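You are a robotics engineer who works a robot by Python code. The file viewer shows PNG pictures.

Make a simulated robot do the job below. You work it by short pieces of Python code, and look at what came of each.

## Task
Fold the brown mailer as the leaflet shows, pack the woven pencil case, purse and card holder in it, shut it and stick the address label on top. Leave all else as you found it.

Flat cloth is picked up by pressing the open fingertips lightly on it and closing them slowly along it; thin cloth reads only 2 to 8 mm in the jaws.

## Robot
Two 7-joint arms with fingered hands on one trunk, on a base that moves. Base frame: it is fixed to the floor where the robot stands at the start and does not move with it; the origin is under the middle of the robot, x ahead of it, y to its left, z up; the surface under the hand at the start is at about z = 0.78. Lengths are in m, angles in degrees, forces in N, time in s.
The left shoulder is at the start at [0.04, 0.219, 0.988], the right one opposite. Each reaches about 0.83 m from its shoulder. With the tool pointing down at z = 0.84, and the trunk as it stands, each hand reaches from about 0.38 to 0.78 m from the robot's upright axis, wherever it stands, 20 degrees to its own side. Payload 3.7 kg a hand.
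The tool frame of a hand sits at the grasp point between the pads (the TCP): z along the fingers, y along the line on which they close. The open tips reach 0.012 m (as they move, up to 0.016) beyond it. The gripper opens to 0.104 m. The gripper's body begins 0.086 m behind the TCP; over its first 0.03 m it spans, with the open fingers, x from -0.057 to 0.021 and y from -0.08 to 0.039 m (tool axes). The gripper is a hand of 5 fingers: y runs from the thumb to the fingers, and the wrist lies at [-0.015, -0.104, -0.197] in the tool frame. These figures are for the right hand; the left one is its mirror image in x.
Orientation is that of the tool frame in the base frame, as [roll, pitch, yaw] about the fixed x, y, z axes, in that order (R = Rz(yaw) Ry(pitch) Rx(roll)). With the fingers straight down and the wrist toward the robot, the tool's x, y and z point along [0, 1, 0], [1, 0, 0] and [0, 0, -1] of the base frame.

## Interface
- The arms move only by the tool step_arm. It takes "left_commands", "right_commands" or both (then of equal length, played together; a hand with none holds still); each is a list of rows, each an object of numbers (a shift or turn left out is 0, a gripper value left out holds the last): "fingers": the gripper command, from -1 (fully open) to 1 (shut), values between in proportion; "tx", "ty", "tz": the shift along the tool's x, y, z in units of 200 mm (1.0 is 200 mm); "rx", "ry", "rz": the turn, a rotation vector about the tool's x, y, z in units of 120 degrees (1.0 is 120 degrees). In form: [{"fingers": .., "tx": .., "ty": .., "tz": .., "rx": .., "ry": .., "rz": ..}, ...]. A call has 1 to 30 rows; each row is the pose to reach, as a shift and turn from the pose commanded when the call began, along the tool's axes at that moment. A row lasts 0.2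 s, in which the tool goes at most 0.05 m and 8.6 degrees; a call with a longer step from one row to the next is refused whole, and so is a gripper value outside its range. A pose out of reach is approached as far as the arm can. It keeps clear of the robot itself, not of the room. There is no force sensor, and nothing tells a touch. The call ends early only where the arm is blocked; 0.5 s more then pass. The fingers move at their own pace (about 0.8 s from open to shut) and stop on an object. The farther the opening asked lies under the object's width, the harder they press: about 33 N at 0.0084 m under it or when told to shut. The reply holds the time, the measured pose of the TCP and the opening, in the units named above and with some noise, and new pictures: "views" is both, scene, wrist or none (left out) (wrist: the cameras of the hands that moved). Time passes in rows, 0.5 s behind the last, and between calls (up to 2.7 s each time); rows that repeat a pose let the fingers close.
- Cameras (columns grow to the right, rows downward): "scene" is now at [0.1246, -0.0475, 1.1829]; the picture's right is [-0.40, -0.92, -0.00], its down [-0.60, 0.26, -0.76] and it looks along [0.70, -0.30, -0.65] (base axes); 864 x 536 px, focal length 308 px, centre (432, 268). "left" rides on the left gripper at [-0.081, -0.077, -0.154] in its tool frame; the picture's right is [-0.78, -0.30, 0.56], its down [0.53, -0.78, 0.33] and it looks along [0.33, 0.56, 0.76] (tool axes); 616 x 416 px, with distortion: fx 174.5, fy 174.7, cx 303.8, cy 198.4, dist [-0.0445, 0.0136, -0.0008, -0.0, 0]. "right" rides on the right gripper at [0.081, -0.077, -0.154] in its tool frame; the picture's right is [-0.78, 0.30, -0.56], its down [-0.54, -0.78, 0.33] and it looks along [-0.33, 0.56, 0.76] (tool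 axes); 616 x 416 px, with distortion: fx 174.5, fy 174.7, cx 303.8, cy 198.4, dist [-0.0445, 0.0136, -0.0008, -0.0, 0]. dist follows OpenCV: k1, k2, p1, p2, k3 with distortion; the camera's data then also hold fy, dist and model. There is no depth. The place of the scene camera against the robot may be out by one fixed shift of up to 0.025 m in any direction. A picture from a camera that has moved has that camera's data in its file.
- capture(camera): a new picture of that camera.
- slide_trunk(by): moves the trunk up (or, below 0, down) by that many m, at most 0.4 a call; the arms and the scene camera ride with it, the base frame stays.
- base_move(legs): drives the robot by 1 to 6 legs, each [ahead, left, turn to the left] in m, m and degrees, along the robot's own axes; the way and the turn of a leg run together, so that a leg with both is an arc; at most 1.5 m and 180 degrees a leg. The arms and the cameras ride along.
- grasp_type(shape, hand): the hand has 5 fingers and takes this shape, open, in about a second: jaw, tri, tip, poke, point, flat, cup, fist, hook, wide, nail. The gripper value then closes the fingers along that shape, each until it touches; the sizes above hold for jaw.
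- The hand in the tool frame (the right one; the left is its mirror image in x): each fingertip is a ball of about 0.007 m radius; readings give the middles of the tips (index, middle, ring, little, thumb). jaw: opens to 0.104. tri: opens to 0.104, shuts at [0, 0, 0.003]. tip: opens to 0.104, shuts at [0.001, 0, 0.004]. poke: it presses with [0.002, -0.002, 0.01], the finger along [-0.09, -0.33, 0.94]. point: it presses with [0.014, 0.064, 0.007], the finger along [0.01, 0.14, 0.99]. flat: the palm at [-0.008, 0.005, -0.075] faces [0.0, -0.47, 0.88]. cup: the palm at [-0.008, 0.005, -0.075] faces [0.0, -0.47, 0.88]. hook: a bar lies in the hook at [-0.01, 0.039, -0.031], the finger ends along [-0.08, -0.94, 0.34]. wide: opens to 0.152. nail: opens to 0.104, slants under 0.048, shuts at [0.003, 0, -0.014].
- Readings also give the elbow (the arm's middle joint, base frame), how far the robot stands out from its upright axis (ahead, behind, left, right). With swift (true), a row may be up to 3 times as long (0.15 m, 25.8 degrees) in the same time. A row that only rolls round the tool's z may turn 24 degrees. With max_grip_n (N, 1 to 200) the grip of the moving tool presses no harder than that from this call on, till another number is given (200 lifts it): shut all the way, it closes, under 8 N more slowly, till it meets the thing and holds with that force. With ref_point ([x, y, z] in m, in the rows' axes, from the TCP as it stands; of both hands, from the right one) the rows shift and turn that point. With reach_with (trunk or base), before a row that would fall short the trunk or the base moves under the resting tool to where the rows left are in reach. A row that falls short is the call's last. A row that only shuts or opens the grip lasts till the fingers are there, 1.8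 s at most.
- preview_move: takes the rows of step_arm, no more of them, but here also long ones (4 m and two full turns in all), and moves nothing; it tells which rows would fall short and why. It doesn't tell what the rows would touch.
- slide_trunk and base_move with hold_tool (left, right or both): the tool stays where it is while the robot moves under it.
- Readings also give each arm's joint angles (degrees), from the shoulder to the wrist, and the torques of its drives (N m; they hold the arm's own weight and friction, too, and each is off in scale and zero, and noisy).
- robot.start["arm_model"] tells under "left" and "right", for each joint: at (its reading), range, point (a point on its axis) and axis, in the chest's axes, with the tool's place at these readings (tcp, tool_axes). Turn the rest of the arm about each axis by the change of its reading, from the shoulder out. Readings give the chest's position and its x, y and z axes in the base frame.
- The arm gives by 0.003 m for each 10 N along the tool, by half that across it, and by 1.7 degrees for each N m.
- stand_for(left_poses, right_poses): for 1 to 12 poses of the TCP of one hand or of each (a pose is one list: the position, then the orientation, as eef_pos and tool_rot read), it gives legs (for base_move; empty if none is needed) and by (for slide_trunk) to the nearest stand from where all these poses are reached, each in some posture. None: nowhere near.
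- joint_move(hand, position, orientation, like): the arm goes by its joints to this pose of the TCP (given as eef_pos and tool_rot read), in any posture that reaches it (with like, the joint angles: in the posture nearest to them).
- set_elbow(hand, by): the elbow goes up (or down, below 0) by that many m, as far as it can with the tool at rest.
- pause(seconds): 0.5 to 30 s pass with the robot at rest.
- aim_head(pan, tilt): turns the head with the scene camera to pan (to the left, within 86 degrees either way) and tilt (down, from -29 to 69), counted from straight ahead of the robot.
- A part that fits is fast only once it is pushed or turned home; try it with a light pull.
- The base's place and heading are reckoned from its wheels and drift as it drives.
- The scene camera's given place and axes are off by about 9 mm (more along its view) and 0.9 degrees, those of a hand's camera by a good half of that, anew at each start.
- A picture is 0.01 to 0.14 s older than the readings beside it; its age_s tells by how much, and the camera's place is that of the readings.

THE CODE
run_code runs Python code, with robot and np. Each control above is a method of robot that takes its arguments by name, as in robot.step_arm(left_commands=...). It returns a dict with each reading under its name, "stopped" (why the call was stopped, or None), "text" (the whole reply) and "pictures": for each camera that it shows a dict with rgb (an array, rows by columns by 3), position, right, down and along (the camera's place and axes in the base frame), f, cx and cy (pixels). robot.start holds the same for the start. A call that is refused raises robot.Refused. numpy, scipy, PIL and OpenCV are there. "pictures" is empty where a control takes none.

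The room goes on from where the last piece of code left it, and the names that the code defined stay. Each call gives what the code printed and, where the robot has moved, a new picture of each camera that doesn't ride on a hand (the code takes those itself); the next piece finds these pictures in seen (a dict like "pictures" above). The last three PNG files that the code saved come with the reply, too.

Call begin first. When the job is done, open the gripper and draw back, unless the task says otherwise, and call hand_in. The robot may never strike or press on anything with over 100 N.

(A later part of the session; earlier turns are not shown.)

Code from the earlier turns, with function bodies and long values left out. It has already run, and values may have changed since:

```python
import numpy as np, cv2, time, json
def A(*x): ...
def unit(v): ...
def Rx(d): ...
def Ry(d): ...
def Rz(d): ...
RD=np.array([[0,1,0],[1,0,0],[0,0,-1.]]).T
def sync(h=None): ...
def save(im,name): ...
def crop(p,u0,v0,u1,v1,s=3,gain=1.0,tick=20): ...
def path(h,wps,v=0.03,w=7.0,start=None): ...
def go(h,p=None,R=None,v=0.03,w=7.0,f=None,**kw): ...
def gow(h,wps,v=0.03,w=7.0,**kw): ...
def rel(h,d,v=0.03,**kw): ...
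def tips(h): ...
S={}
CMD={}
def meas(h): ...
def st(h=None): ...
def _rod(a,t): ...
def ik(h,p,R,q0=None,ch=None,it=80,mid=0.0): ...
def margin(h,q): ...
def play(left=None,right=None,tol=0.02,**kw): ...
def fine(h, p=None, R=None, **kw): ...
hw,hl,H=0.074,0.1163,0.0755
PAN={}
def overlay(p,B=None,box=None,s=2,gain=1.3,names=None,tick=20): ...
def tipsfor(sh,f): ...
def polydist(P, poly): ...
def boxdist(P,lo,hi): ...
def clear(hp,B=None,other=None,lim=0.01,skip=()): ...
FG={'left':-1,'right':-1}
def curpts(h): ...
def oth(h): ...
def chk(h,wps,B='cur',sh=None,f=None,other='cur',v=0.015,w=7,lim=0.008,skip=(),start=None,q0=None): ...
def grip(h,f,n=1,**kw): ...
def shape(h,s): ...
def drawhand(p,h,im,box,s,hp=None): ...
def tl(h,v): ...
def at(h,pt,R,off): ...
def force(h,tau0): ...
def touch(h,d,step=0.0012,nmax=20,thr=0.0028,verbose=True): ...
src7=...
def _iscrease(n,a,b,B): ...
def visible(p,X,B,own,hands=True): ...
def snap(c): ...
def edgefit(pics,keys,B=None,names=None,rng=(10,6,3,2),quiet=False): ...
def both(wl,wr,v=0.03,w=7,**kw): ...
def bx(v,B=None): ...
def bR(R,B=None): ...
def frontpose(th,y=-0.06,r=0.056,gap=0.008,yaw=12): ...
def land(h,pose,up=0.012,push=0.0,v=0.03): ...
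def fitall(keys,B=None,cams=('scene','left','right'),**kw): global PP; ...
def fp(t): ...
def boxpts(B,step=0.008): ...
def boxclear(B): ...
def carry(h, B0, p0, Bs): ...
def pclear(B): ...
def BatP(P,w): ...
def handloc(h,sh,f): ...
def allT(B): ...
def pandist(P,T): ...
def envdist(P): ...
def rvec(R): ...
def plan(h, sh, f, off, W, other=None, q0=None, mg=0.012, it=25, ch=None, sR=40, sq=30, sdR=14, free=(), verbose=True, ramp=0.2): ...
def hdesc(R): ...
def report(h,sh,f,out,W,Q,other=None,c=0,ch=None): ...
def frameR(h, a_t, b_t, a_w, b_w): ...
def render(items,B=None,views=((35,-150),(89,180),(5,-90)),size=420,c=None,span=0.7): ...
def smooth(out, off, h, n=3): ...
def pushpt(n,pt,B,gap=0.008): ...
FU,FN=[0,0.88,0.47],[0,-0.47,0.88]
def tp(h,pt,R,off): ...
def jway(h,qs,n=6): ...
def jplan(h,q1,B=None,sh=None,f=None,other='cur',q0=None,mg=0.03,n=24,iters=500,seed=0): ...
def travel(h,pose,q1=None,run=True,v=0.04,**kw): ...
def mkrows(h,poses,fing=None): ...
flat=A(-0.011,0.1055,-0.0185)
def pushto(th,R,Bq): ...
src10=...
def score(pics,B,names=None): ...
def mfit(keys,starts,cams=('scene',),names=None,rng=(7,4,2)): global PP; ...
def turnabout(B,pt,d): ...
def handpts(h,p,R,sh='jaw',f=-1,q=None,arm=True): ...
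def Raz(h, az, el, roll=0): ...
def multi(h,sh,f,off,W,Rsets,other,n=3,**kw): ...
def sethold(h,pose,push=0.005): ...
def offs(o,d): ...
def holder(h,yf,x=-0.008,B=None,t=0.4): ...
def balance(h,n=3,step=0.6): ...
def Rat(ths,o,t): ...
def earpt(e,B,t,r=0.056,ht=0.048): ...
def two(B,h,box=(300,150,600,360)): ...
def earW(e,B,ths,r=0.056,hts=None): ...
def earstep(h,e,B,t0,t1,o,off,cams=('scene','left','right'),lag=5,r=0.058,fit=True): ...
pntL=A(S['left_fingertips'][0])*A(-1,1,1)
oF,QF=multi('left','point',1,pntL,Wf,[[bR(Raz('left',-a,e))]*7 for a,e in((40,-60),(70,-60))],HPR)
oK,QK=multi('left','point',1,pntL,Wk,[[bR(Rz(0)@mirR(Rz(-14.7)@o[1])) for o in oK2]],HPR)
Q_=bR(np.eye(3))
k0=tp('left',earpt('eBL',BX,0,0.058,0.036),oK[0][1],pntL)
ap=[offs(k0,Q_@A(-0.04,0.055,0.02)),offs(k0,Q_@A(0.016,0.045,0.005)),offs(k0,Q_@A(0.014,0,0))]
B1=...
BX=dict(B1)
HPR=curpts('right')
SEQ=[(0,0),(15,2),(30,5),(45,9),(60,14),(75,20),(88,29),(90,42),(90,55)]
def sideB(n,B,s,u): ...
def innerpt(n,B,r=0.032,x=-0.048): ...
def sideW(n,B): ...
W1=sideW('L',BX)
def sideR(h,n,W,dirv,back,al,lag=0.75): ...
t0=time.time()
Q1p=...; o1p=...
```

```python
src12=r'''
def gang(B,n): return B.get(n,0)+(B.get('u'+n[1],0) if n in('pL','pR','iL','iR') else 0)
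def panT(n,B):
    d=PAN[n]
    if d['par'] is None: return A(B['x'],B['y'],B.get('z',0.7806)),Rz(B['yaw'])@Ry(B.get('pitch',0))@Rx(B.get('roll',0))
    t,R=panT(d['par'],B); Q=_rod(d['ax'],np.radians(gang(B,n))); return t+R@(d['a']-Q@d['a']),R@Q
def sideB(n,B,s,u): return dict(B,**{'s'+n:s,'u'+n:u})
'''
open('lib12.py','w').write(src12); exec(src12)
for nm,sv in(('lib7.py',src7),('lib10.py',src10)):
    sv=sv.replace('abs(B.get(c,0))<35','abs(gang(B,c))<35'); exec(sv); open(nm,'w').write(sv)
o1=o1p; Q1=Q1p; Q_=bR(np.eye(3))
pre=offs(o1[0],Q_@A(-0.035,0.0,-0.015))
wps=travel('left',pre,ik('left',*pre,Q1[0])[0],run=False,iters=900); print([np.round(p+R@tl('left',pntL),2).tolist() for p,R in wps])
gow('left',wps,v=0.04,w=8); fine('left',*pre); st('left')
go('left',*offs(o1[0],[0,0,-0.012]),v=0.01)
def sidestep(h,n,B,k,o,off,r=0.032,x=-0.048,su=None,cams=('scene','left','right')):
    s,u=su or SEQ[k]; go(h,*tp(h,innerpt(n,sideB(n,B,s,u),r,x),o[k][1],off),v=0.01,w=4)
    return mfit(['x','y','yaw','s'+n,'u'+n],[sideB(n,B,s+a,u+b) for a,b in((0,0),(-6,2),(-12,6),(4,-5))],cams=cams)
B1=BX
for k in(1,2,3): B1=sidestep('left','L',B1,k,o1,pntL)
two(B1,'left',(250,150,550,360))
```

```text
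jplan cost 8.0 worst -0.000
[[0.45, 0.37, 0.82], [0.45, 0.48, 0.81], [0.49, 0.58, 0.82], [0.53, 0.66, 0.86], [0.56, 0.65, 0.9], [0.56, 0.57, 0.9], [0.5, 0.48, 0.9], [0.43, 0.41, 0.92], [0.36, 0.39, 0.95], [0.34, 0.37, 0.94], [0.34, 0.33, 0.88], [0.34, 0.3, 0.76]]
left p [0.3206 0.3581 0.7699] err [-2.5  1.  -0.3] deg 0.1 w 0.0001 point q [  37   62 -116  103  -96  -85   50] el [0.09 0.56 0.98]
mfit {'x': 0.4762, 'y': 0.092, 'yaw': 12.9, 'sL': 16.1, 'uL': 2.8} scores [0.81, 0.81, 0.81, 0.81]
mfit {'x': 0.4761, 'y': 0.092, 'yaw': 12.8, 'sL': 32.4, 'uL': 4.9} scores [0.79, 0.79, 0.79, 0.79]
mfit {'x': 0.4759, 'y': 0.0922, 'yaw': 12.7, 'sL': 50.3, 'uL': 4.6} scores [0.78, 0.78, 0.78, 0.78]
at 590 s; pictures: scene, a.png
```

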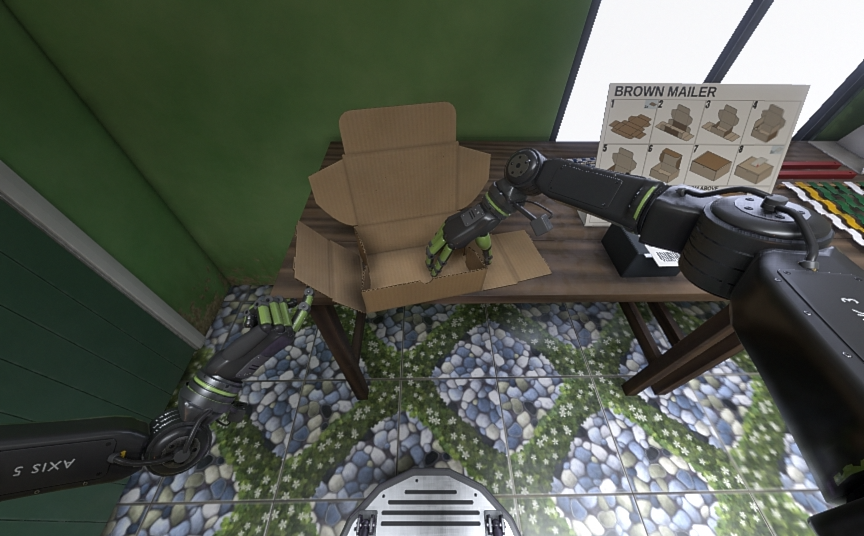

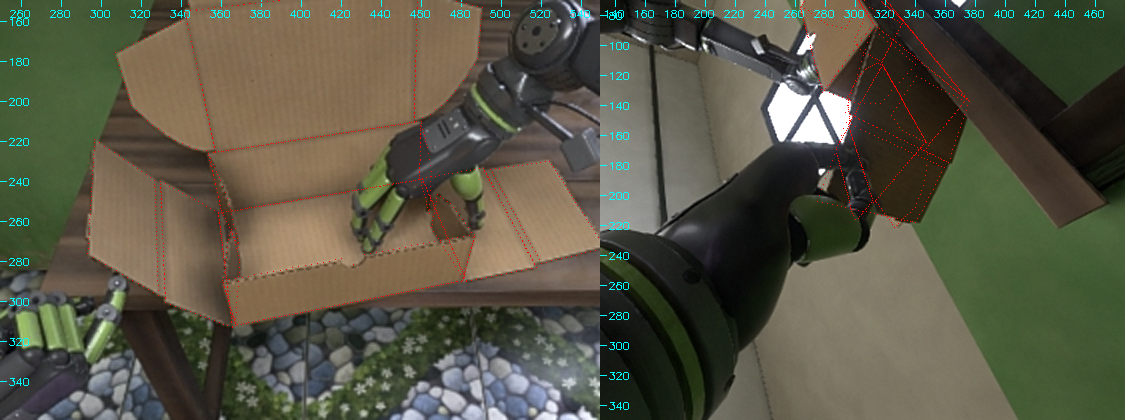

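```python
for k in(4,5,6):
    B1=sidestep('left','L',B1,k,o1,pntL)
if B1['sL']>78:
    for k in(7,8): B1=sidestep('left','L',B1,k,o1,pntL)
B1=mfit(['x','y','yaw','sL','uL','F','B'],[B1],cams=None); st()
two(B1,'right',(250,150,550,360))
```

```text
mfit {'x': 0.4762, 'y': 0.0922, 'yaw': 12.7, 'sL': 66.2, 'uL': 5.7} scores [0.82, 0.82, 0.82, 0.82]
mfit {'x': 0.476, 'y': 0.0923, 'yaw': 12.8, 'sL': 84.9, 'uL': 6.8} scores [0.85, 0.85, 0.85, 0.85]
mfit {'x': 0.4769, 'y': 0.09, 'yaw': 13.1, 'sL': 90.1, 'uL': 24.3} scores [0.81, 0.8, 0.8, 0.8]
mfit {'x': 0.4767, 'y': 0.0906, 'yaw': 13.1, 'sL': 92.8, 'uL': 40.0} scores [0.81, 0.81, 0.81, 0.81]
mfit {'x': 0.4765, 'y': 0.0906, 'yaw': 13.3, 'sL': 87.4, 'uL': 52.0} scores [0.84, 0.84, 0.84, 0.84]
mfit {'x': 0.4764, 'y': 0.0909, 'yaw': 13.1, 'sL': 92.3, 'uL': 48.5, 'F': 88.0, 'B': 80.3} scores [0.83]
left p [0.4198 0.2091 0.8907] err [-2.7 -0.2  2.6] deg 0.5 w 0.0962 point q [ 103   56 -126  133   12  -38   -2] el [0.18 0.55 1.14]
right p [0.4835 0.0048 0.7928] err [-2.4 -0.1  6.1] deg 1.1 w 0.0972 jaw q [ 80  22 -95  58 125 -65 -80] el [ 0.27 -0.25  1.06]
at 607 s; pictures: scene, a.png
```

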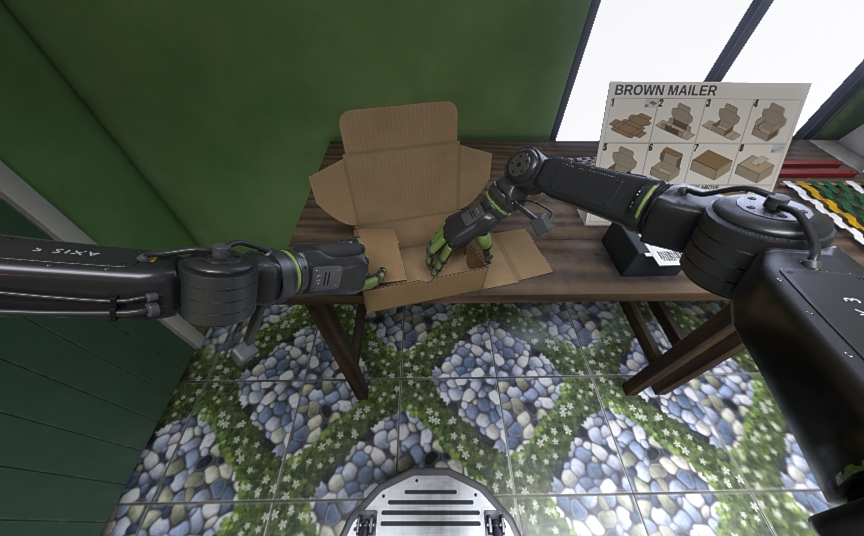

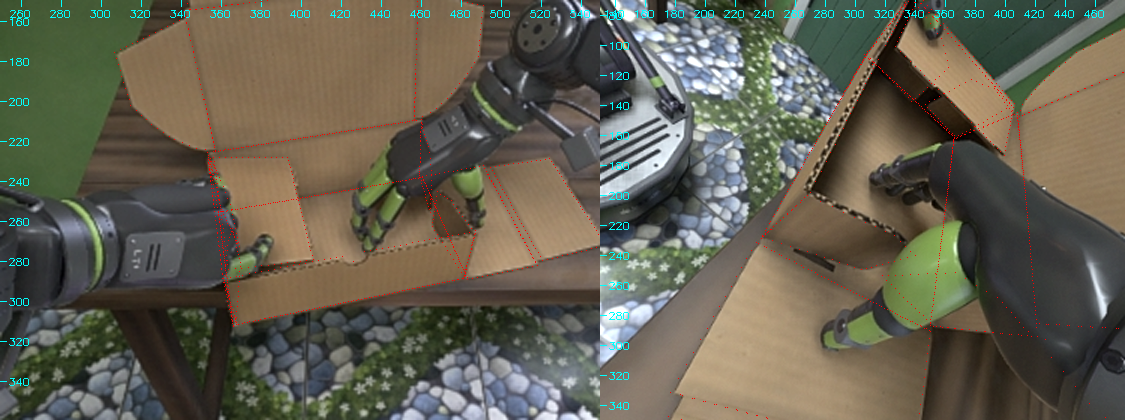

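```python
for k in(7,6,5): go('left',*tp('left',innerpt('L',sideB('L',B1,*SEQ[k])),o1[k][1],pntL),v=0.015,w=6)
go('left',CMD['left'][0]+bR(np.eye(3))@A(-0.01,0.04,0.03),o1[8][1])
go('left',CMD['left'][0]+bR(np.eye(3))@A(0.02,0.03,0.04),bR(Raz('left',-65,-35)))
BX=mfit(['x','y','yaw','sL','uL','F','B'],[sideB('L',B1,s,u) for s in(60,70) for u in(30,40)],cams=('scene','left','right'))
shape('left','jaw'); st('left')
two(BX,'right',(250,150,550,360))
```

```text
mfit {'x': 0.4768, 'y': 0.0893, 'yaw': 13.2, 'sL': 68.7, 'uL': 34.1, 'F': 86.0, 'B': 80.3} scores [0.85, 0.85, 0.84, 0.77]
left p [0.3868 0.3374 0.9768] err [-2.2 -0.1 -0.1] deg 0.4 w 0.0932 jaw q [ 91  90 -93 116 131 -34 -48] el [0.01 0.61 1.11]
at 620 s; pictures: scene, a.png
```

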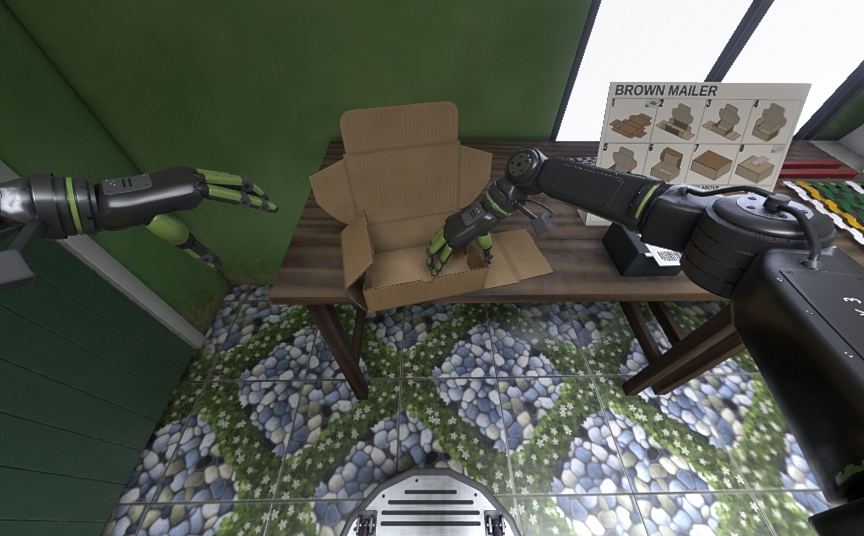

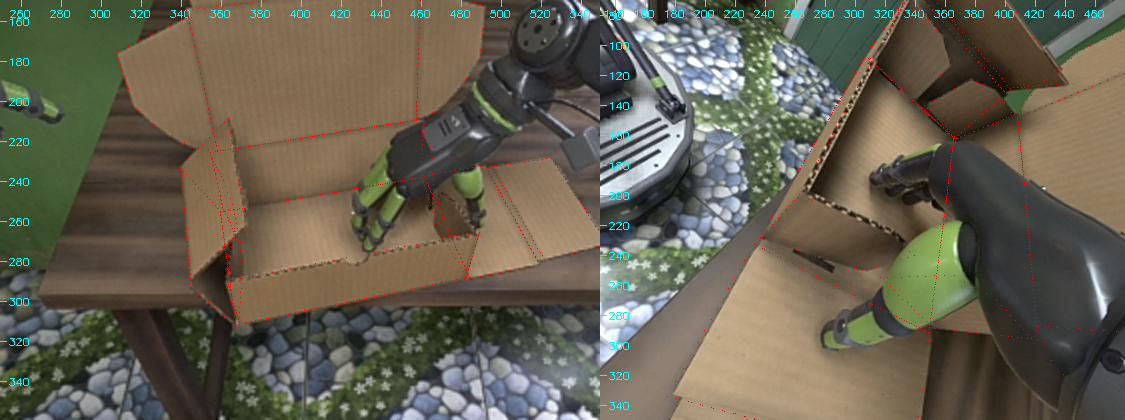

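```python
def fop(w): return float(np.clip(1-2*w/0.104,-1,1))
def jawpose(h,n,B,s,u,rt,r,x=-0.012,extra=0.0,tilt=None,gapT=0.0085):
    sg=1 if n=='L' else -1; Bq=sideB(n,B,s,u)
    T=pushpt('s'+n,(x,sg*(hl+rt)),Bq,gapT); F=pushpt('i'+n,(x,sg*(0.1988+r)),Bq,0.008)
    Q=bR(np.eye(3),B); y=unit(F-T); d=np.linalg.norm(F-T)+extra
    if tilt is not None: y=Q@A(0,-sg*np.cos(np.radians(tilt)),np.sin(np.radians(tilt))); d=0.1176
    xt=Q@A(sg,0,0); R=np.array([xt,y,np.cross(xt,y)]).T
    return (T+y*d/2-R[:,2]*0.003,R,fop(d-0.0136)),Bq,d
def roll2(h,n,B):
    s0,u0=B['s'+n],B['u'+n]
    return [jawpose(h,n,B,s0-8,u0,0.05,0.055,tilt=48),jawpose(h,n,B,s0,u0,0.05,0.055,tilt=46),jawpose(h,n,B,80,u0,0.052,0.055,tilt=43),jawpose(h,n,B,90,u0,0.054,0.055,tilt=41),
       jawpose(h,n,B,90,u0,0.054,0.055,extra=0.004),jawpose(h,n,B,90,45,0.054,0.055),jawpose(h,n,B,90,52,0.052,0.055),jawpose(h,n,B,90,59,0.048,0.055),jawpose(h,n,B,90,66,0.043,0.054),
       jawpose(h,n,B,90,73,0.037,0.053),jawpose(h,n,B,90,79,0.031,0.052),jawpose(h,n,B,90,85,0.027,0.051),jawpose(h,n,B,90,90,0.026,0.050)]
def showseq(h,SQ,B0=None):
    q=None; other=curpts(oth(h))
    for i,(ps,Bq,d) in enumerate(SQ):
        q,ep,er,_=ik(h,ps[0],ps[1],q if q is not None else [65,45,-80,90,110,-50,-45],mid=0.2)
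        print(i,np.round(ps[0],3),'w %.3f'%(d-0.0136),hdesc(ps[1]),'m%d'%margin(h,q),'q6 %d'%q[5],'ERR' if ep>0.002 else '',' '.join('%s:%s'%(k,'/'.join(map(str,x))) for k,x in clear(handpts(h,ps[0],ps[1],'jaw',ps[2],q),B0 if i==0 and B0 else Bq,other,0.008).items()))
SQ=roll2('left','L',BX); showseq('left',SQ,BX)
```

```text
0 [0.44  0.195 0.866] w 0.104 axis az-76 el-14, y [ 0.2 -0.7  0.7] m47 q6 -65  sL:f4/7 iL:f0/-2
1 [0.441 0.187 0.869] w 0.104 axis az-76 el-16, y [ 0.2 -0.7  0.7] m44 q6 -70  sL:f4/0 pL:f4/5 iL:f0/3
2 [0.444 0.177 0.873] w 0.104 axis az-76 el-19, y [ 0.2 -0.7  0.7] m44 q6 -70  sL:f4/0 pL:f4/8 iL:f0/8
3 [0.446 0.167 0.876] w 0.104 axis az-76 el-21, y [ 0.2 -0.7  0.7] m45 q6 -69  sL:f4/0
4 [0.443 0.179 0.866] w 0.072 axis az-76 el-20, y [ 0.2 -0.7  0.7] m44 q6 -70  sL:f4/0 iL:f0/0
5 [0.444 0.176 0.855] w 0.063 axis az-76 el-35, y [ 0.2 -0.9  0.4] m46 q6 -68  sL:f4/0 iL:f0/-1
6 [0.444 0.175 0.847] w 0.060 axis az-76 el-44, y [ 0.2 -0.9  0.3] m47 q6 -67  sL:f4/0 iL:f0/-1
7 [0.444 0.176 0.838] w 0.055 axis az-76 el-51, y [ 0.2 -1.   0.2] m47 q6 -67  sL:f4/0 iL:f0/-1
8 [0.443 0.179 0.83 ] w 0.047 axis az-76 el-57, y [ 0.2 -1.   0.1] m47 q6 -67  sL:f4/0 iL:f0/-1
9 [0.442 0.183 0.822] w 0.038 axis az-76 el-61, y [ 0.2 -1.   0. ] m47 q6 -67  sL:f4/0 iL:f1/-1
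10 [0.441 0.187 0.815] w 0.029 axis az-76 el-61, y [ 0.2 -1.   0. ] m48 q6 -66  sL:f4/0 iL:f0/0
11 [0.44  0.192 0.811] w 0.019 axis az-76 el-62, y [ 0.2 -1.  -0. ] m49 q6 -65  eFL:f1/2 eBL:f2/1 sL:f4/0 iL:f1/0
12 [0.439 0.196 0.81 ] w 0.010 axis az-76 el-64, y [ 0.2 -1.  -0. ] m48 q6 -66  eFL:f0/-6 eBL:f2/-8 sL:f4/0 iL:f0/0
at 620 s; pictures: none, as the robot has not moved
```

```python
def roll2(h,n,B):
    s0,u0=B['s'+n],B['u'+n]
    return [jawpose(h,n,B,s0-7,u0,0.057,0.055,tilt=56),jawpose(h,n,B,s0,u0,0.056,0.055,tilt=53),jawpose(h,n,B,80,u0,0.055,0.055,tilt=47),jawpose(h,n,B,90,u0,0.054,0.055,tilt=42),
       jawpose(h,n,B,90,u0,0.054,0.055,extra=0.004),jawpose(h,n,B,90,45,0.054,0.055),jawpose(h,n,B,90,52,0.052,0.055),jawpose(h,n,B,90,59,0.048,0.055),jawpose(h,n,B,90,66,0.043,0.054),
       jawpose(h,n,B,90,73,0.037,0.053),jawpose(h,n,B,90,79,0.031,0.052),jawpose(h,n,B,90,85,0.027,0.051),jawpose(h,n,B,90,90,0.026,0.050)]
SQ=roll2('left','L',BX)
e0=SQ[0][0]; pre=(e0[0]-e0[1][:,2]*0.09,e0[1])
grip('left',-1,max_grip_n=25)
chk('left',[e0[:2]],start=pre,q0=ik('left',*pre,[65,45,-80,90,110,-50,-45])[0])
travel('left',pre,ik('left',*pre,[65,45,-80,90,110,-50,-45],mid=0.2)[0]); st('left')
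go('left',e0[0],e0[1],v=0.015)
def jawgo(h,ps,n=None):
    f0=FG[h]; seg=path(h,[ps[:2]],0.006,3.5); k=len(seg); m=max(1,min(k,int(abs(ps[2]-f0)*0.052/0.0035)))
    rows=[s+(f0+(ps[2]-f0)*np.floor((i+1)/k*m+1e-9)/m,) for i,s in enumerate(seg)]
    FG[h]=ps[2]; play(**{h:rows+rows[-1:]})
def rollfit(n,Bq,B):
    return mfit(['x','y','yaw','s'+n,'u'+n],[sideB(n,B,Bq['s'+n]+a,Bq['u'+n]+b) for a,b in((0,0),(-5,0),(0,-6))],cams=('scene','left','right'))
B1=BX
for i in (1,2,3): jawgo('left',SQ[i][0])
B1=rollfit('L',SQ[3][1],B1)
for i in (4,5,6,7): jawgo('left',SQ[i][0])
B1=rollfit('L',SQ[7][1],B1); st('left')
def three(B,h,box):
    save(np.hstack([overlay(PP['scene'],B,s=400/(box[3]-box[1]),box=box),crop(PP[h],200,110,400,310,2,1.3,0),overlay(PP[oth(h)],B,box=(230,0,430,200) if h=='left' else (180,0,380,200),s=2)]),'a')
three(B1,'left',(300,180,480,330))
```

```text
l [0.438 0.204 0.878] m33  sL:f4/7
jplan cost 2.8 worst 0.036
left p [0.4196 0.2784 0.929 ] err [-0.9  2.   0.9] deg 0.1 w 0.1041 jaw q [ 35  62 -42  87 163 -60 -98] el [0.1  0.56 0.99]
mfit {'x': 0.4771, 'y': 0.0901, 'yaw': 13.4, 'sL': 90.0, 'uL': 33.7} scores [0.84, 0.83, 0.82]
mfit {'x': 0.4809, 'y': 0.0795, 'yaw': 13.6, 'sL': 71.0, 'uL': 56.3} scores [0.77, 0.74, 0.74]
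left p [0.4438 0.1767 0.8401] err [-0.4  0.9  1.9] deg 0.3 w 0.0721 jaw q [ 58  45 -62  94  97 -57 -41] el [0.2  0.5  0.99]
at 638 s; pictures: scene, a.png
```

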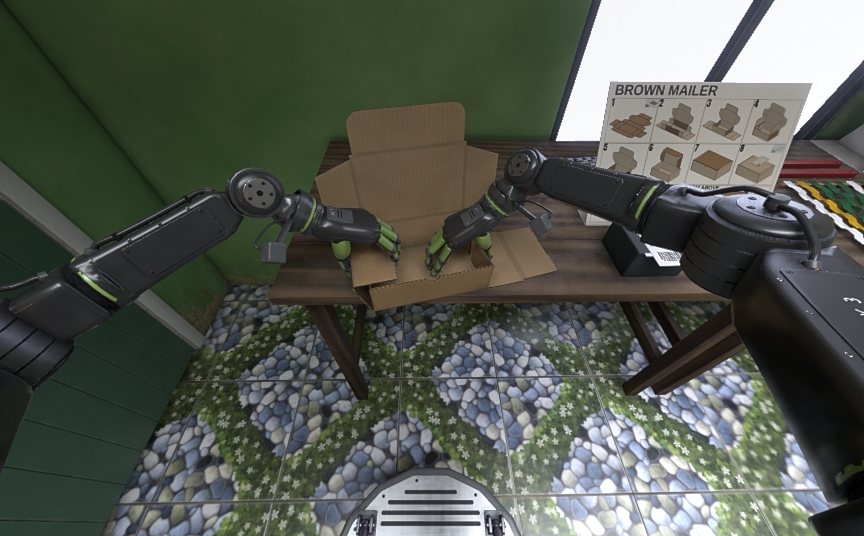

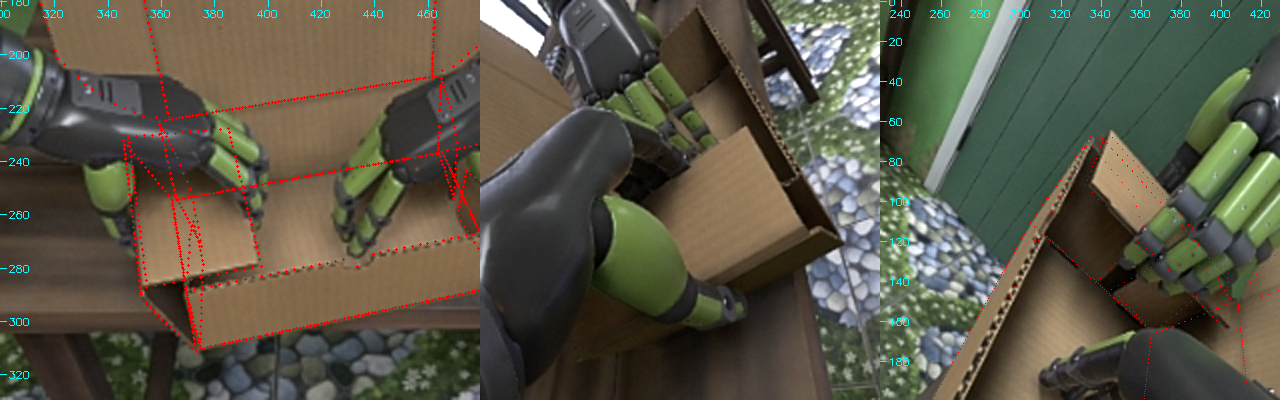

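```python
print(S['left_fingertips'],FG['left'],SQ[7][0][2])
t,R=panT('iL',B1); print(np.round((tips('left')-t)@R-A(0,0.1988,0),4))
t,R=panT('sL',B1); print(np.round((tips('left')[4]-t)@R-A(0,hl,0),4))
save(np.hstack([overlay(PP['left'],B1,box=(230,140,400,310),s=3.5,gain=1.7),overlay(PP['right'],B1,box=(280,20,450,190),s=3.5,gain=1.7)]),'a')
```

```text
[[-0.0054, 0.0383, 0.0044], [0.0101, 0.0358, 0.0042], [0.0269, 0.0389, 0.0018], [0.0415, 0.0406, -0.0139], [-0.0002, -0.0406, 0.005]] -0.05245268767988209 -0.05245268767988209
[[-0.0189  0.0723  0.011 ]
 [-0.0033  0.0699  0.0113]
 [ 0.0134  0.0724  0.0082]
 [ 0.0279  0.0705 -0.0076]
 [-0.0131 -0.0042  0.0303]]
[-0.0131  0.0528 -0.0093]
at 638 s; pictures: a.png
```

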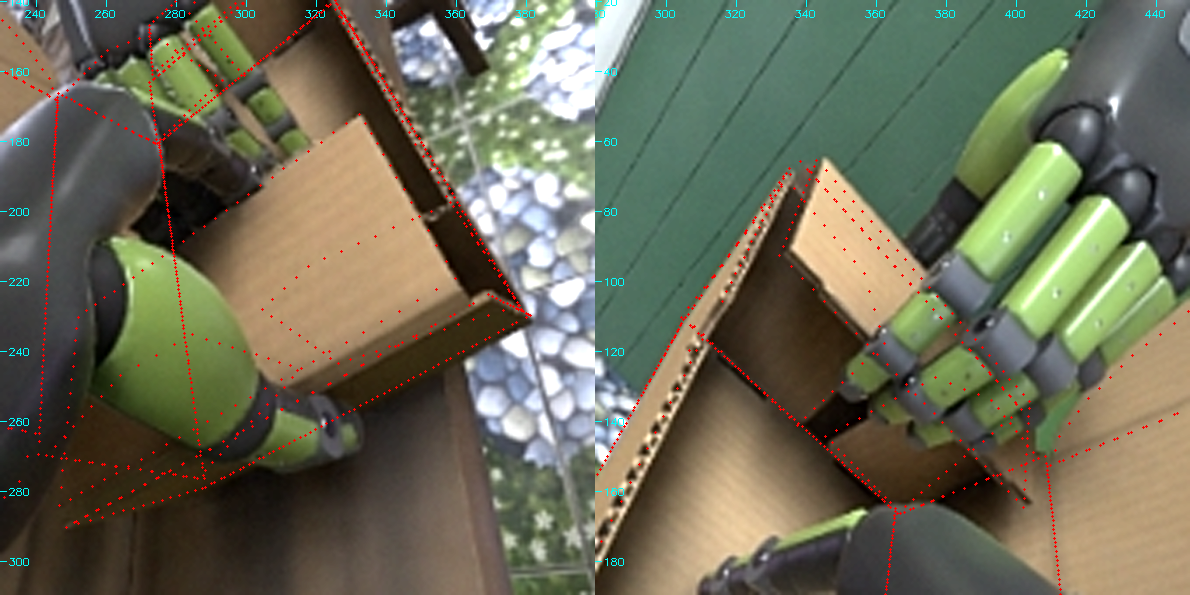

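```python
Bc=dict(B1)
for tilt,s,rt in((13,69,0.052),(25,67,0.055),(40,64,0.057),(56,60,0.057)):
    ps=jawpose('left','L',Bc,s,40,rt,0.05,tilt=tilt)[0]; jawgo('left',ps)
rel('left',-CMD['left'][1][:,2]*0.07,v=0.02)
BX=mfit(['x','y','yaw','sL','uL','F','B','eFL','eBL'],[sideB('L',B1,s,u) for s in(60,70) for u in(34,42)],cams=('scene','left','right'))
three(BX,'left',(300,180,480,330)); st()
```

```text
mfit {'x': 0.481, 'y': 0.0793, 'yaw': 13.5, 'sL': 68.9, 'uL': 46.0, 'F': 87.2, 'B': 82.8, 'eFL': 101.6, 'eBL': 102.9} scores [0.86, 0.85, 0.77, 0.76]
left p [0.4255 0.2528 0.9188] err [-1.4  1.4  2.9] deg 0.2 w 0.0973 jaw q [ 25  49 -22  88 143 -63 -85] el [0.1  0.52 0.92]
right p [0.485  0.0067 0.7936] err [-0.9  1.8  6.9] deg 1.1 w 0.0966 jaw q [ 80  22 -95  58 125 -65 -80] el [ 0.28 -0.25  1.05]
at 647 s; pictures: scene, a.png
```

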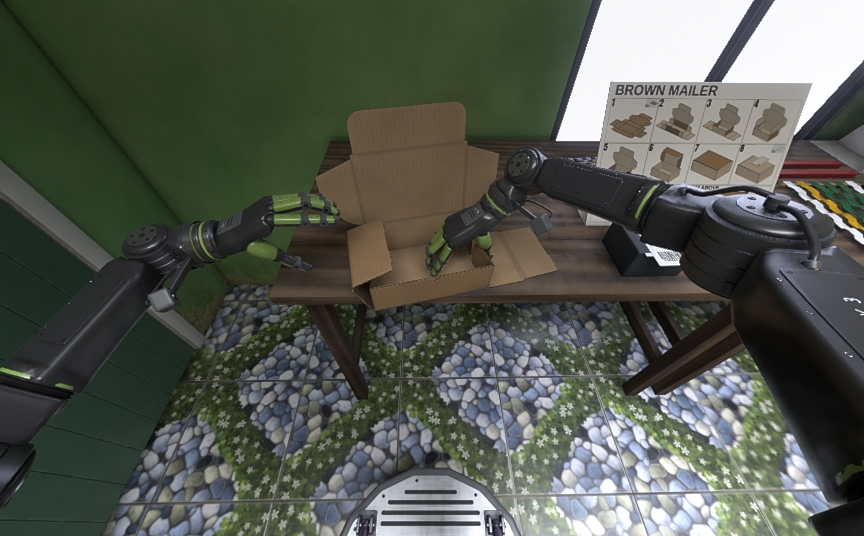

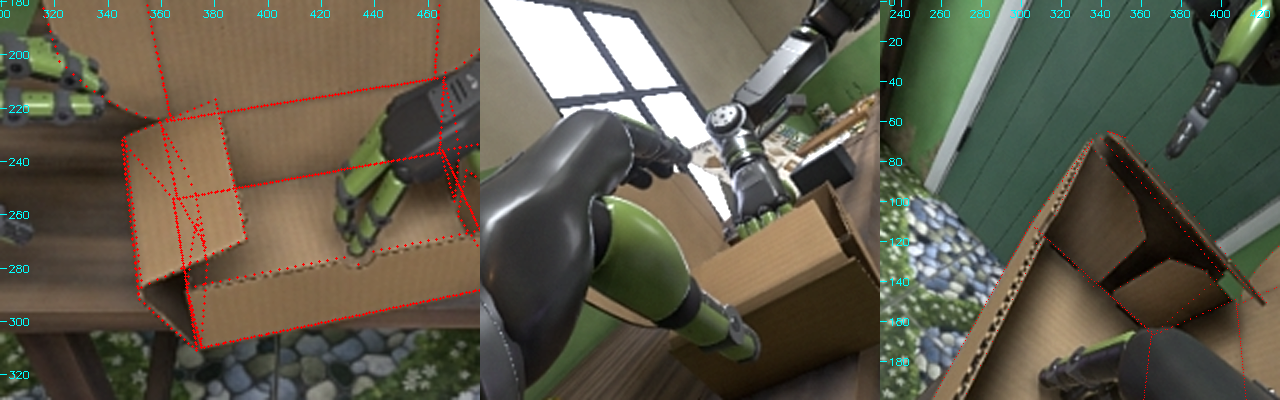

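```python
def jaw2(h,n,B,s,u,rt,d=0.058,dt=0,x=-0.012):
    rs=np.arange(0.015,0.07,0.0005); ds=A([jawpose(h,n,B,s,u,rt,r,x)[2] for r in rs]); k=int(np.argmin(np.abs(ds-d)+(np.gradient(ds)<0))); r=rs[k]
    (p,R,f),Bq,dd=jawpose(h,n,B,s,u,rt,r,x); T=p+R@A(0,-dd/2,0.003)
    R=R@Rx(-dt); return (T-R@A(0,-d/2,0.003),R,fop(d-0.0136)),Bq,d,r
def roll3(h,n,B):
    s0,u0=B['s'+n],B['u'+n]
    L=[jaw2(h,n,B,s0-6,u0,0.063,dt=4),jaw2(h,n,B,s0,u0,0.063,dt=4),jaw2(h,n,B,80,u0,0.063,dt=2),jaw2(h,n,B,90,max(u0,40),0.063),jaw2(h,n,B,90,52,0.061),jaw2(h,n,B,90,59,0.057),jaw2(h,n,B,90,65,0.051)]
    print('r',[round(x[3],3) for x in L])
    return [x[:3] for x in L]+[jawpose(h,n,B,90,71,0.045,0.048),jawpose(h,n,B,90,77,0.038,0.048),jawpose(h,n,B,90,83,0.032,0.048),jawpose(h,n,B,90,90,0.029,0.048)]
SQ=roll3('left','L',BX); showseq('left',SQ,BX)
e0=SQ[0][0]; pre=(e0[0]-e0[1][:,2]*0.045,e0[1])
grip('left',e0[2],2); go('left',*pre); fine('left'); go('left',*e0[:2],v=0.012)
for i in (1,2,3): jawgo('left',SQ[i][0])
B1=rollfit('L',SQ[3][1],BX)
def tipsrel(h,n,B):
    t,R=panT('i'+n,B); a=(tips(h)[:3]-t)@R; t,R=panT('s'+n,B); b=(tips(h)[4]-t)@R
    print('fingers r',np.round(np.abs(a[:,1])-0.1988,3),'off',np.round(a[:,2],4),'thumb r %.3f off %.4f'%(abs(b[1])-hl,b[2]),'y',A(S[h+'_fingertips'])[[0,1,2,4],1])
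tipsrel('left','L',B1)
for i in (4,5): jawgo('left',SQ[i][0])
B1=rollfit('L',SQ[5][1],B1); tipsrel('left','L',B1); three(B1,'left',(300,180,480,330))
```

```text
r [np.float64(0.039), np.float64(0.039), np.float64(0.039), np.float64(0.039), np.float64(0.041), np.float64(0.044), np.float64(0.049)]
0 [0.437 0.211 0.859] w 0.044 axis az-76 el-6, y [ 0.1 -0.6  0.8] m42 q6 -72  sL:f4/7 iL:f0/6
1 [0.439 0.203 0.861] w 0.044 axis az-76 el-12, y [ 0.2 -0.6  0.8] m40 q6 -74  sL:f4/0 pL:f4/6 iL:f0/3
2 [0.443 0.187 0.861] w 0.044 axis az-76 el-25, y [ 0.2 -0.8  0.6] m44 q6 -70  sL:f4/0 pL:f4/6 iL:f1/1
3 [0.446 0.173 0.859] w 0.044 axis az-76 el-37, y [ 0.2 -0.9  0.4] m47 q6 -67  sL:f4/0 pL:f4/6 iL:f0/-1
4 [0.447 0.172 0.853] w 0.044 axis az-76 el-45, y [ 0.2 -0.9  0.3] m47 q6 -67  sL:f4/0 pL:f4/8 iL:f0/-1
5 [0.447 0.17  0.845] w 0.044 axis az-76 el-53, y [ 0.2 -1.   0.1] m46 q6 -68  sL:f4/0 iL:f0/-1
6 [0.447 0.17  0.836] w 0.044 axis az-76 el-60, y [ 0.2 -1.   0. ] m46 q6 -68  sL:f4/0 iL:f0/-1
7 [0.446 0.173 0.829] w 0.038 axis az-76 el-62, y [ 0.2 -1.  -0. ] m47 q6 -67  sL:f4/0 iL:f0/-1
8 [0.445 0.176 0.822] w 0.030 axis az-76 el-63, y [ 0.2 -1.  -0. ] m48 q6 -66  sL:f4/0 iL:f0/0
9 [0.444 0.181 0.816] w 0.022 axis az-76 el-63, y [ 0.2 -1.  -0. ] m49 q6 -65  eFL:f1/3 eBL:f2/2 sL:f4/0 iL:f0/0
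10 [0.443 0.186 0.812] w 0.010 axis az-76 el-66, y [ 0.2 -1.  -0.1] m47 q6 -67  eFL:f0/-8 eBL:f2/-7 sL:f4/0 iL:f0/0
mfit {'x': 0.481, 'y': 0.0793, 'yaw': 13.5, 'sL': 89.4, 'uL': 48.3} scores [0.84, 0.83, 0.83]
fingers r [0.041 0.041 0.039] off [-0.0079 -0.0089 -0.012 ] thumb r 0.060 off -0.0079 y [ 0.0287  0.0292  0.0291 -0.031 ]
mfit {'x': 0.4813, 'y': 0.0791, 'yaw': 13.6, 'sL': 88.7, 'uL': 53.1} scores [0.81, 0.81, 0.81]
fingers r [0.048 0.048 0.046] off [ 0.004   0.004  -0.0005] thumb r 0.057 off -0.0078 y [ 0.0287  0.0286  0.0291 -0.0301]
at 662 s; pictures: scene, a.png
```

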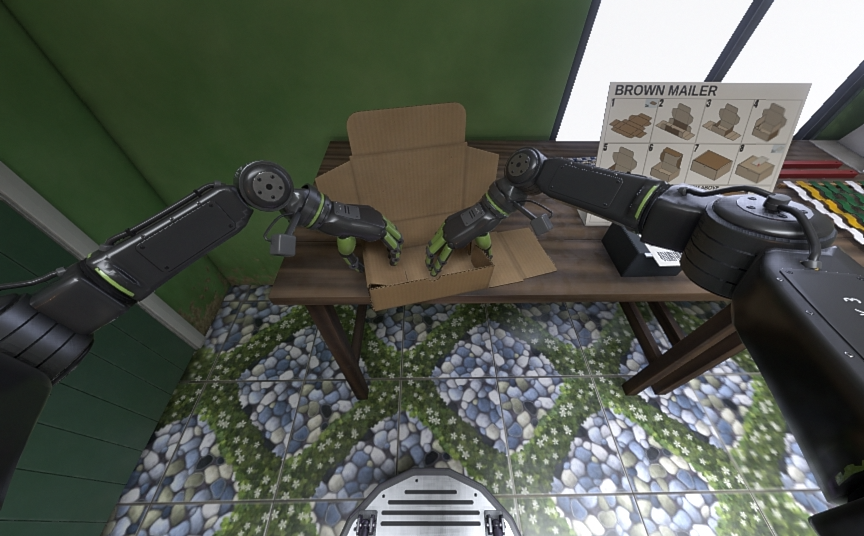

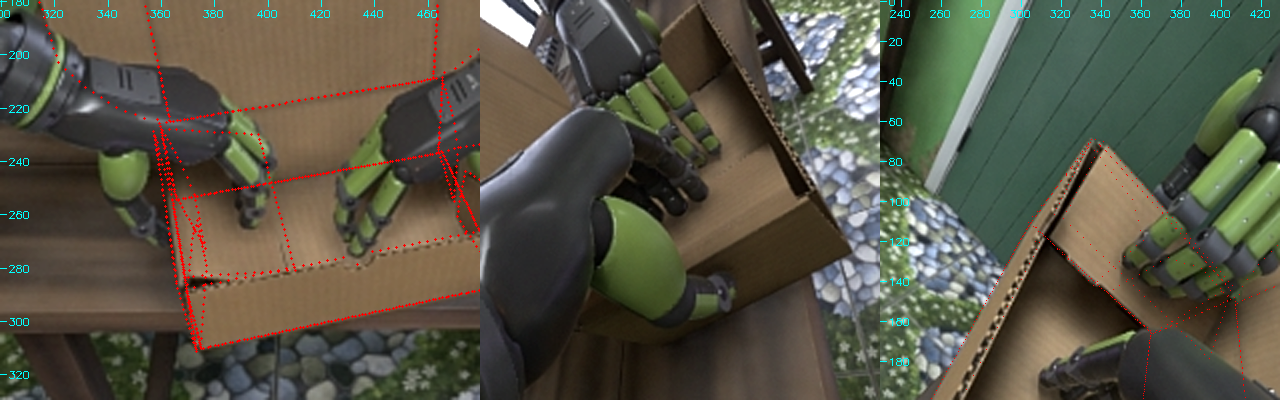

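```python
for i in (6,7,8):
    jawgo('left',SQ[i][0]); print(i,'want %.4f'%(SQ[i][2]/2),A(S['left_fingertips'])[[0,1,2,4],1],np.round((meas('left')[0]-CMD['left'][0])*1000,1))
B1=mfit(['x','y','yaw','sL','uL','F','B'],[sideB('L',B1,90,u) for u in(70,75,80)],cams=('scene','left','right')); tipsrel('left','L',B1); three(B1,'left',(300,180,480,330))
```

```text
6 want 0.0290 [ 0.0287  0.0286  0.0291 -0.0319] [ 1.1 -0.9 -1.3]
7 want 0.0257 [ 0.0182  0.019   0.0173 -0.0142] [ 0.9  1.  -0.7]
8 want 0.0220 [ 0.0207  0.02    0.0202 -0.0168] [ 1.5  1.9 -0.4]
mfit {'x': 0.4834, 'y': 0.0714, 'yaw': 13.4, 'sL': 87.8, 'uL': 80.7, 'F': 86.4, 'B': 83.7} scores [0.84, 0.84, 0.84]
fingers r [0.044 0.045 0.042] off [-0.0046 -0.0035 -0.0049] thumb r 0.039 off -0.0115 y [ 0.0207  0.02    0.0202 -0.0168]
at 667 s; pictures: scene, a.png
```

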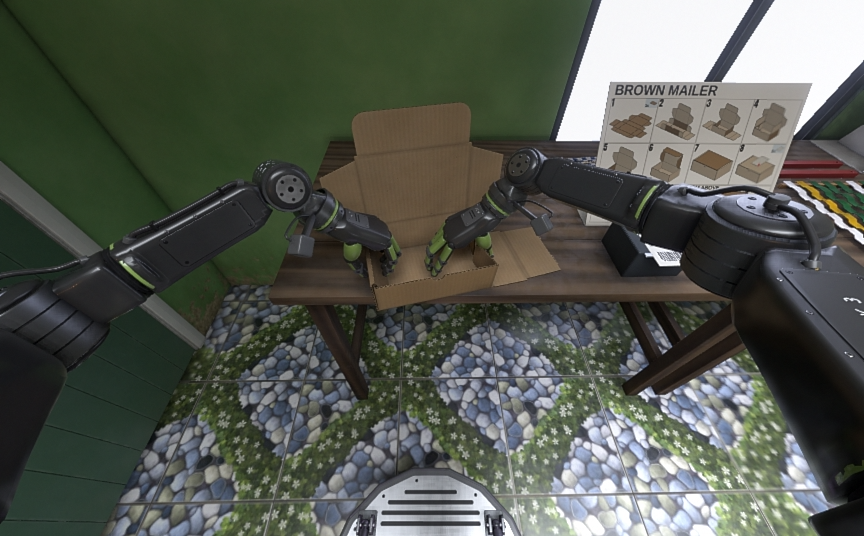

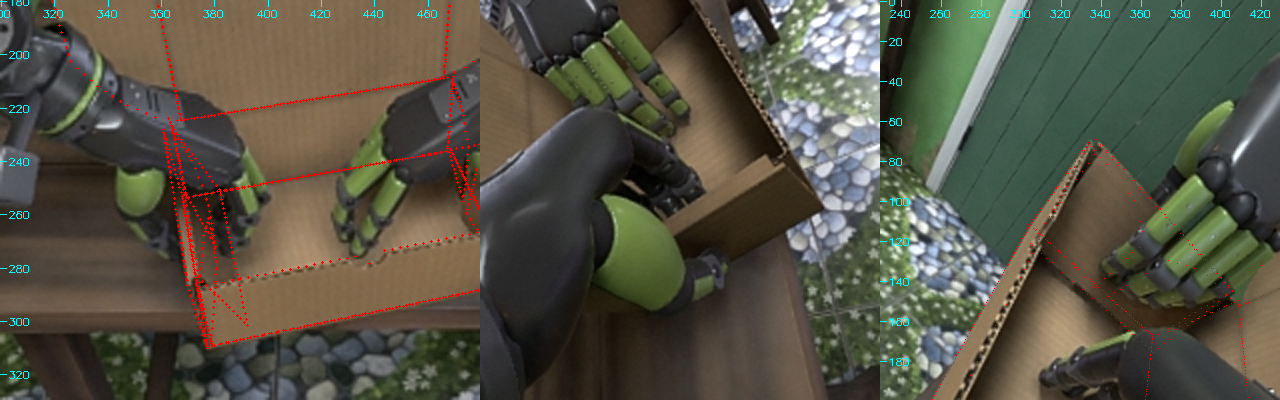

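```python
ps=jawpose('left','L',B1,90,84,0.031,0.048)[0]; jawgo('left',(ps[0],ps[1],fop(0.02)))
print(A(S['left_fingertips'])[[0,1,2,4],1],S['left_grip_width'])
ps=jawpose('left','L',B1,90,90,0.027,0.049)[0]; jawgo('left',(ps[0],ps[1],fop(0.004))); grip('left',1,2)
print(A(S['left_fingertips'])[[0,1,2,4],1],S['left_grip_width']); st()
B1=mfit(['x','y','yaw','sL','uL','F','B'],[sideB('L',B1,90,u) for u in(84,90)],cams=('scene','left','right')); tipsrel('left','L',B1)
save(np.hstack([crop(PP['left'],250,150,390,290,4,1.6,0),crop(PP['right'],290,50,430,190,4,2.2,0)]),'a')
```

```text
[ 0.0127  0.0142  0.0137 -0.007 ] 0.0189
[ 0.0122  0.0125  0.0135 -0.0065] 0.0147
left p [0.4471 0.1772 0.8122] err [ 1.5 -1.   1.5] deg 0.2 w 0.0147 jaw q [ 62  39 -66  90  86 -65 -33] el [0.22 0.47 1.  ]
right p [0.4845 0.0036 0.793 ] err [-1.4 -1.3  6.3] deg 0.9 w 0.0987 jaw q [ 80  22 -95  58 125 -66 -80] el [ 0.28 -0.25  1.06]
mfit {'x': 0.4854, 'y': 0.0633, 'yaw': 13.6, 'sL': 88.6, 'uL': 88.2, 'F': 86.7, 'B': 83.6} scores [0.83, 0.83]
fingers r [0.047 0.047 0.044] off [ 0.0012  0.0009 -0.0006] thumb r 0.031 off -0.0092 y [ 0.0122  0.0125  0.0135 -0.0065]
at 672 s; pictures: scene, a.png
```

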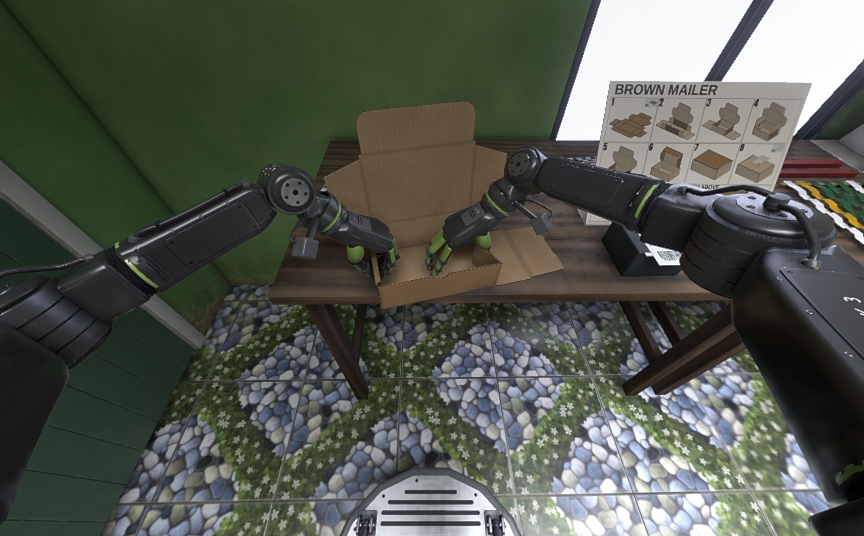

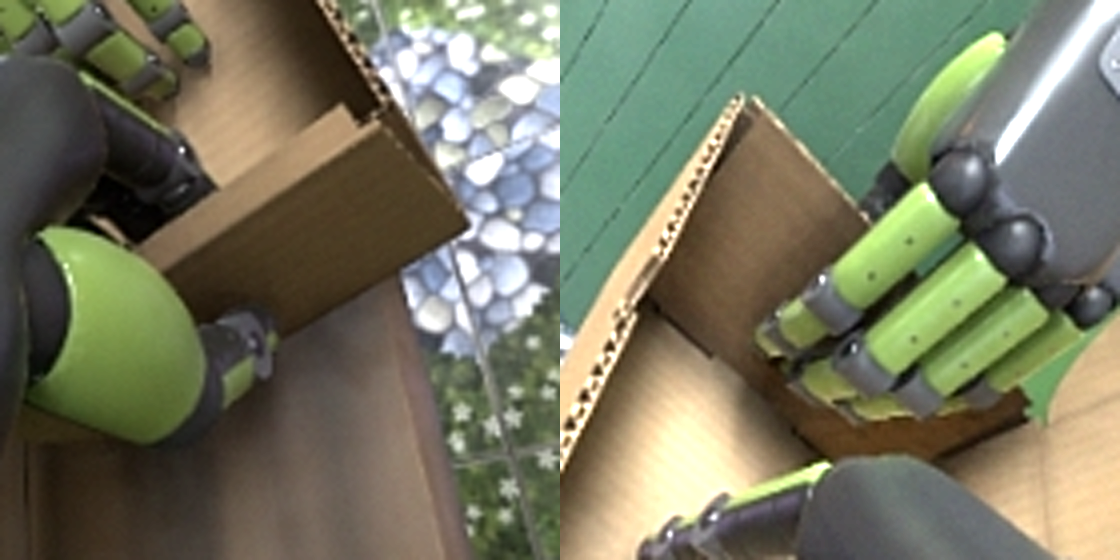

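```python
grip('left',fop(0.03),2); grip('left',fop(0.06),2)
rel('left',[0,0,0.075],v=0.015); rel('left',bR(np.eye(3))@A(-0.01,0.07,0.03))
BX=mfit(['x','y','yaw','sL','uL','F','B'],[sideB('L',B1,s,u) for s,u in((90,90),(88,85),(80,80),(70,65))],cams=('scene','left','right'))
save(np.hstack([overlay(PP['scene'],BX,box=(330,200,470,340),s=4),crop(PP['right'],290,50,430,190,4,2.2,0)]),'a')
```

```text
mfit {'x': 0.4853, 'y': 0.064, 'yaw': 13.6, 'sL': 83.9, 'uL': 80.8, 'F': 88.0, 'B': 83.8} scores [0.77, 0.77, 0.77, 0.76]
at 678 s; pictures: scene, a.png
```

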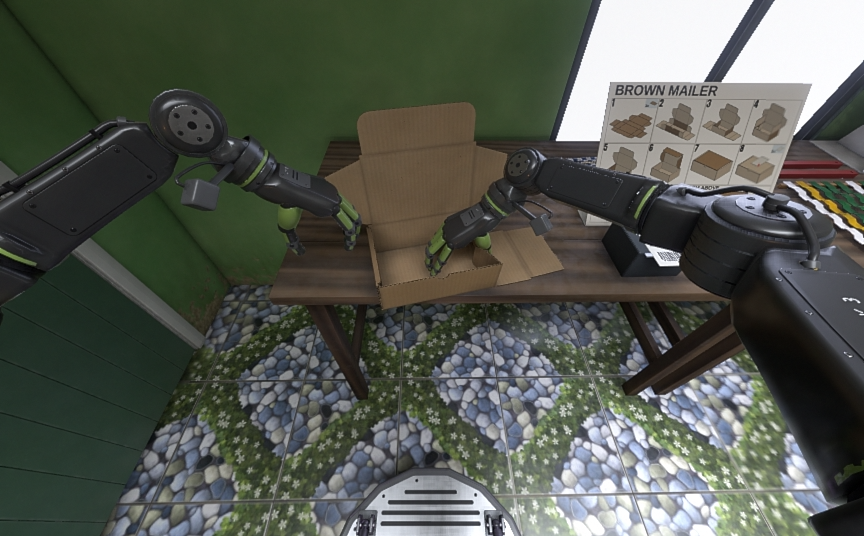

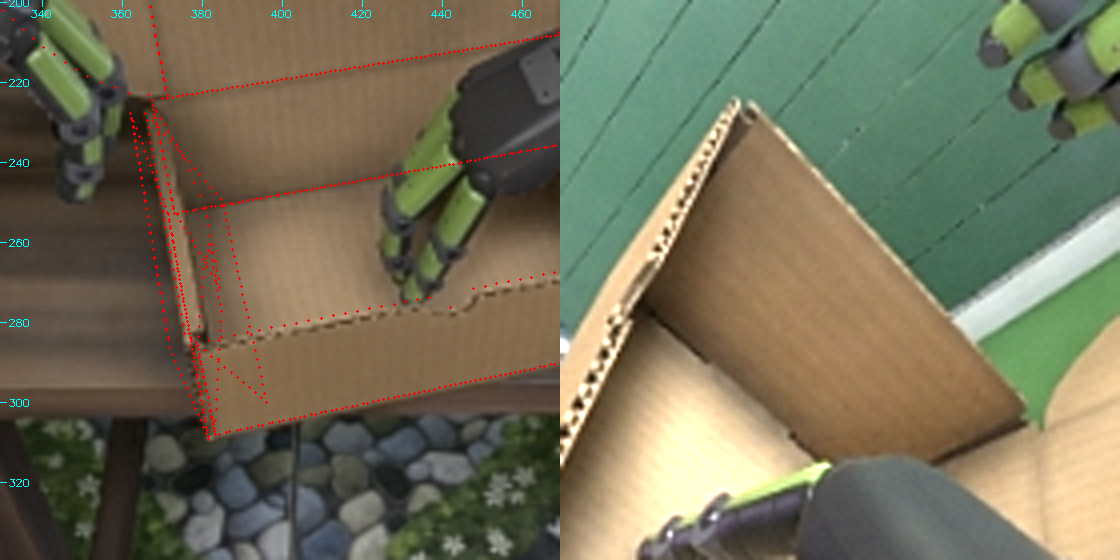

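```python
BX.update(sL=90,uL=90,eFL=90,eBL=90,F=87)
rel('left',[-0.02,0.06,0.03])
rel('right',[0,0,0.03],v=0.015); rel('right',[-0.01,0,0.07]); sync()
go('right',bx([-hw-0.002,-0.015,0.90]),bR(Rz(30)@RD))
BX=mfit(['x','y','yaw','sL','pL','iL','F','B','eFR','eBR'],[BX],cams=('scene','left','right'),rng=(4,3,2))
save(np.hstack([overlay(PP['scene'],BX,box=(350,200,530,340),s=3.5),overlay(PP['right'],BX,box=(130,30,330,226),s=2.5,gain=1.8)]),'a')
```

```text
mfit {'x': 0.4842, 'y': 0.063, 'yaw': 13.7, 'sL': 89.7, 'pL': 47.4, 'iL': -49.2, 'F': 87.0, 'B': 83.6, 'eFR': 100.9, 'eBR': 104.0} scores [0.88]
at 685 s; pictures: scene, a.png
```

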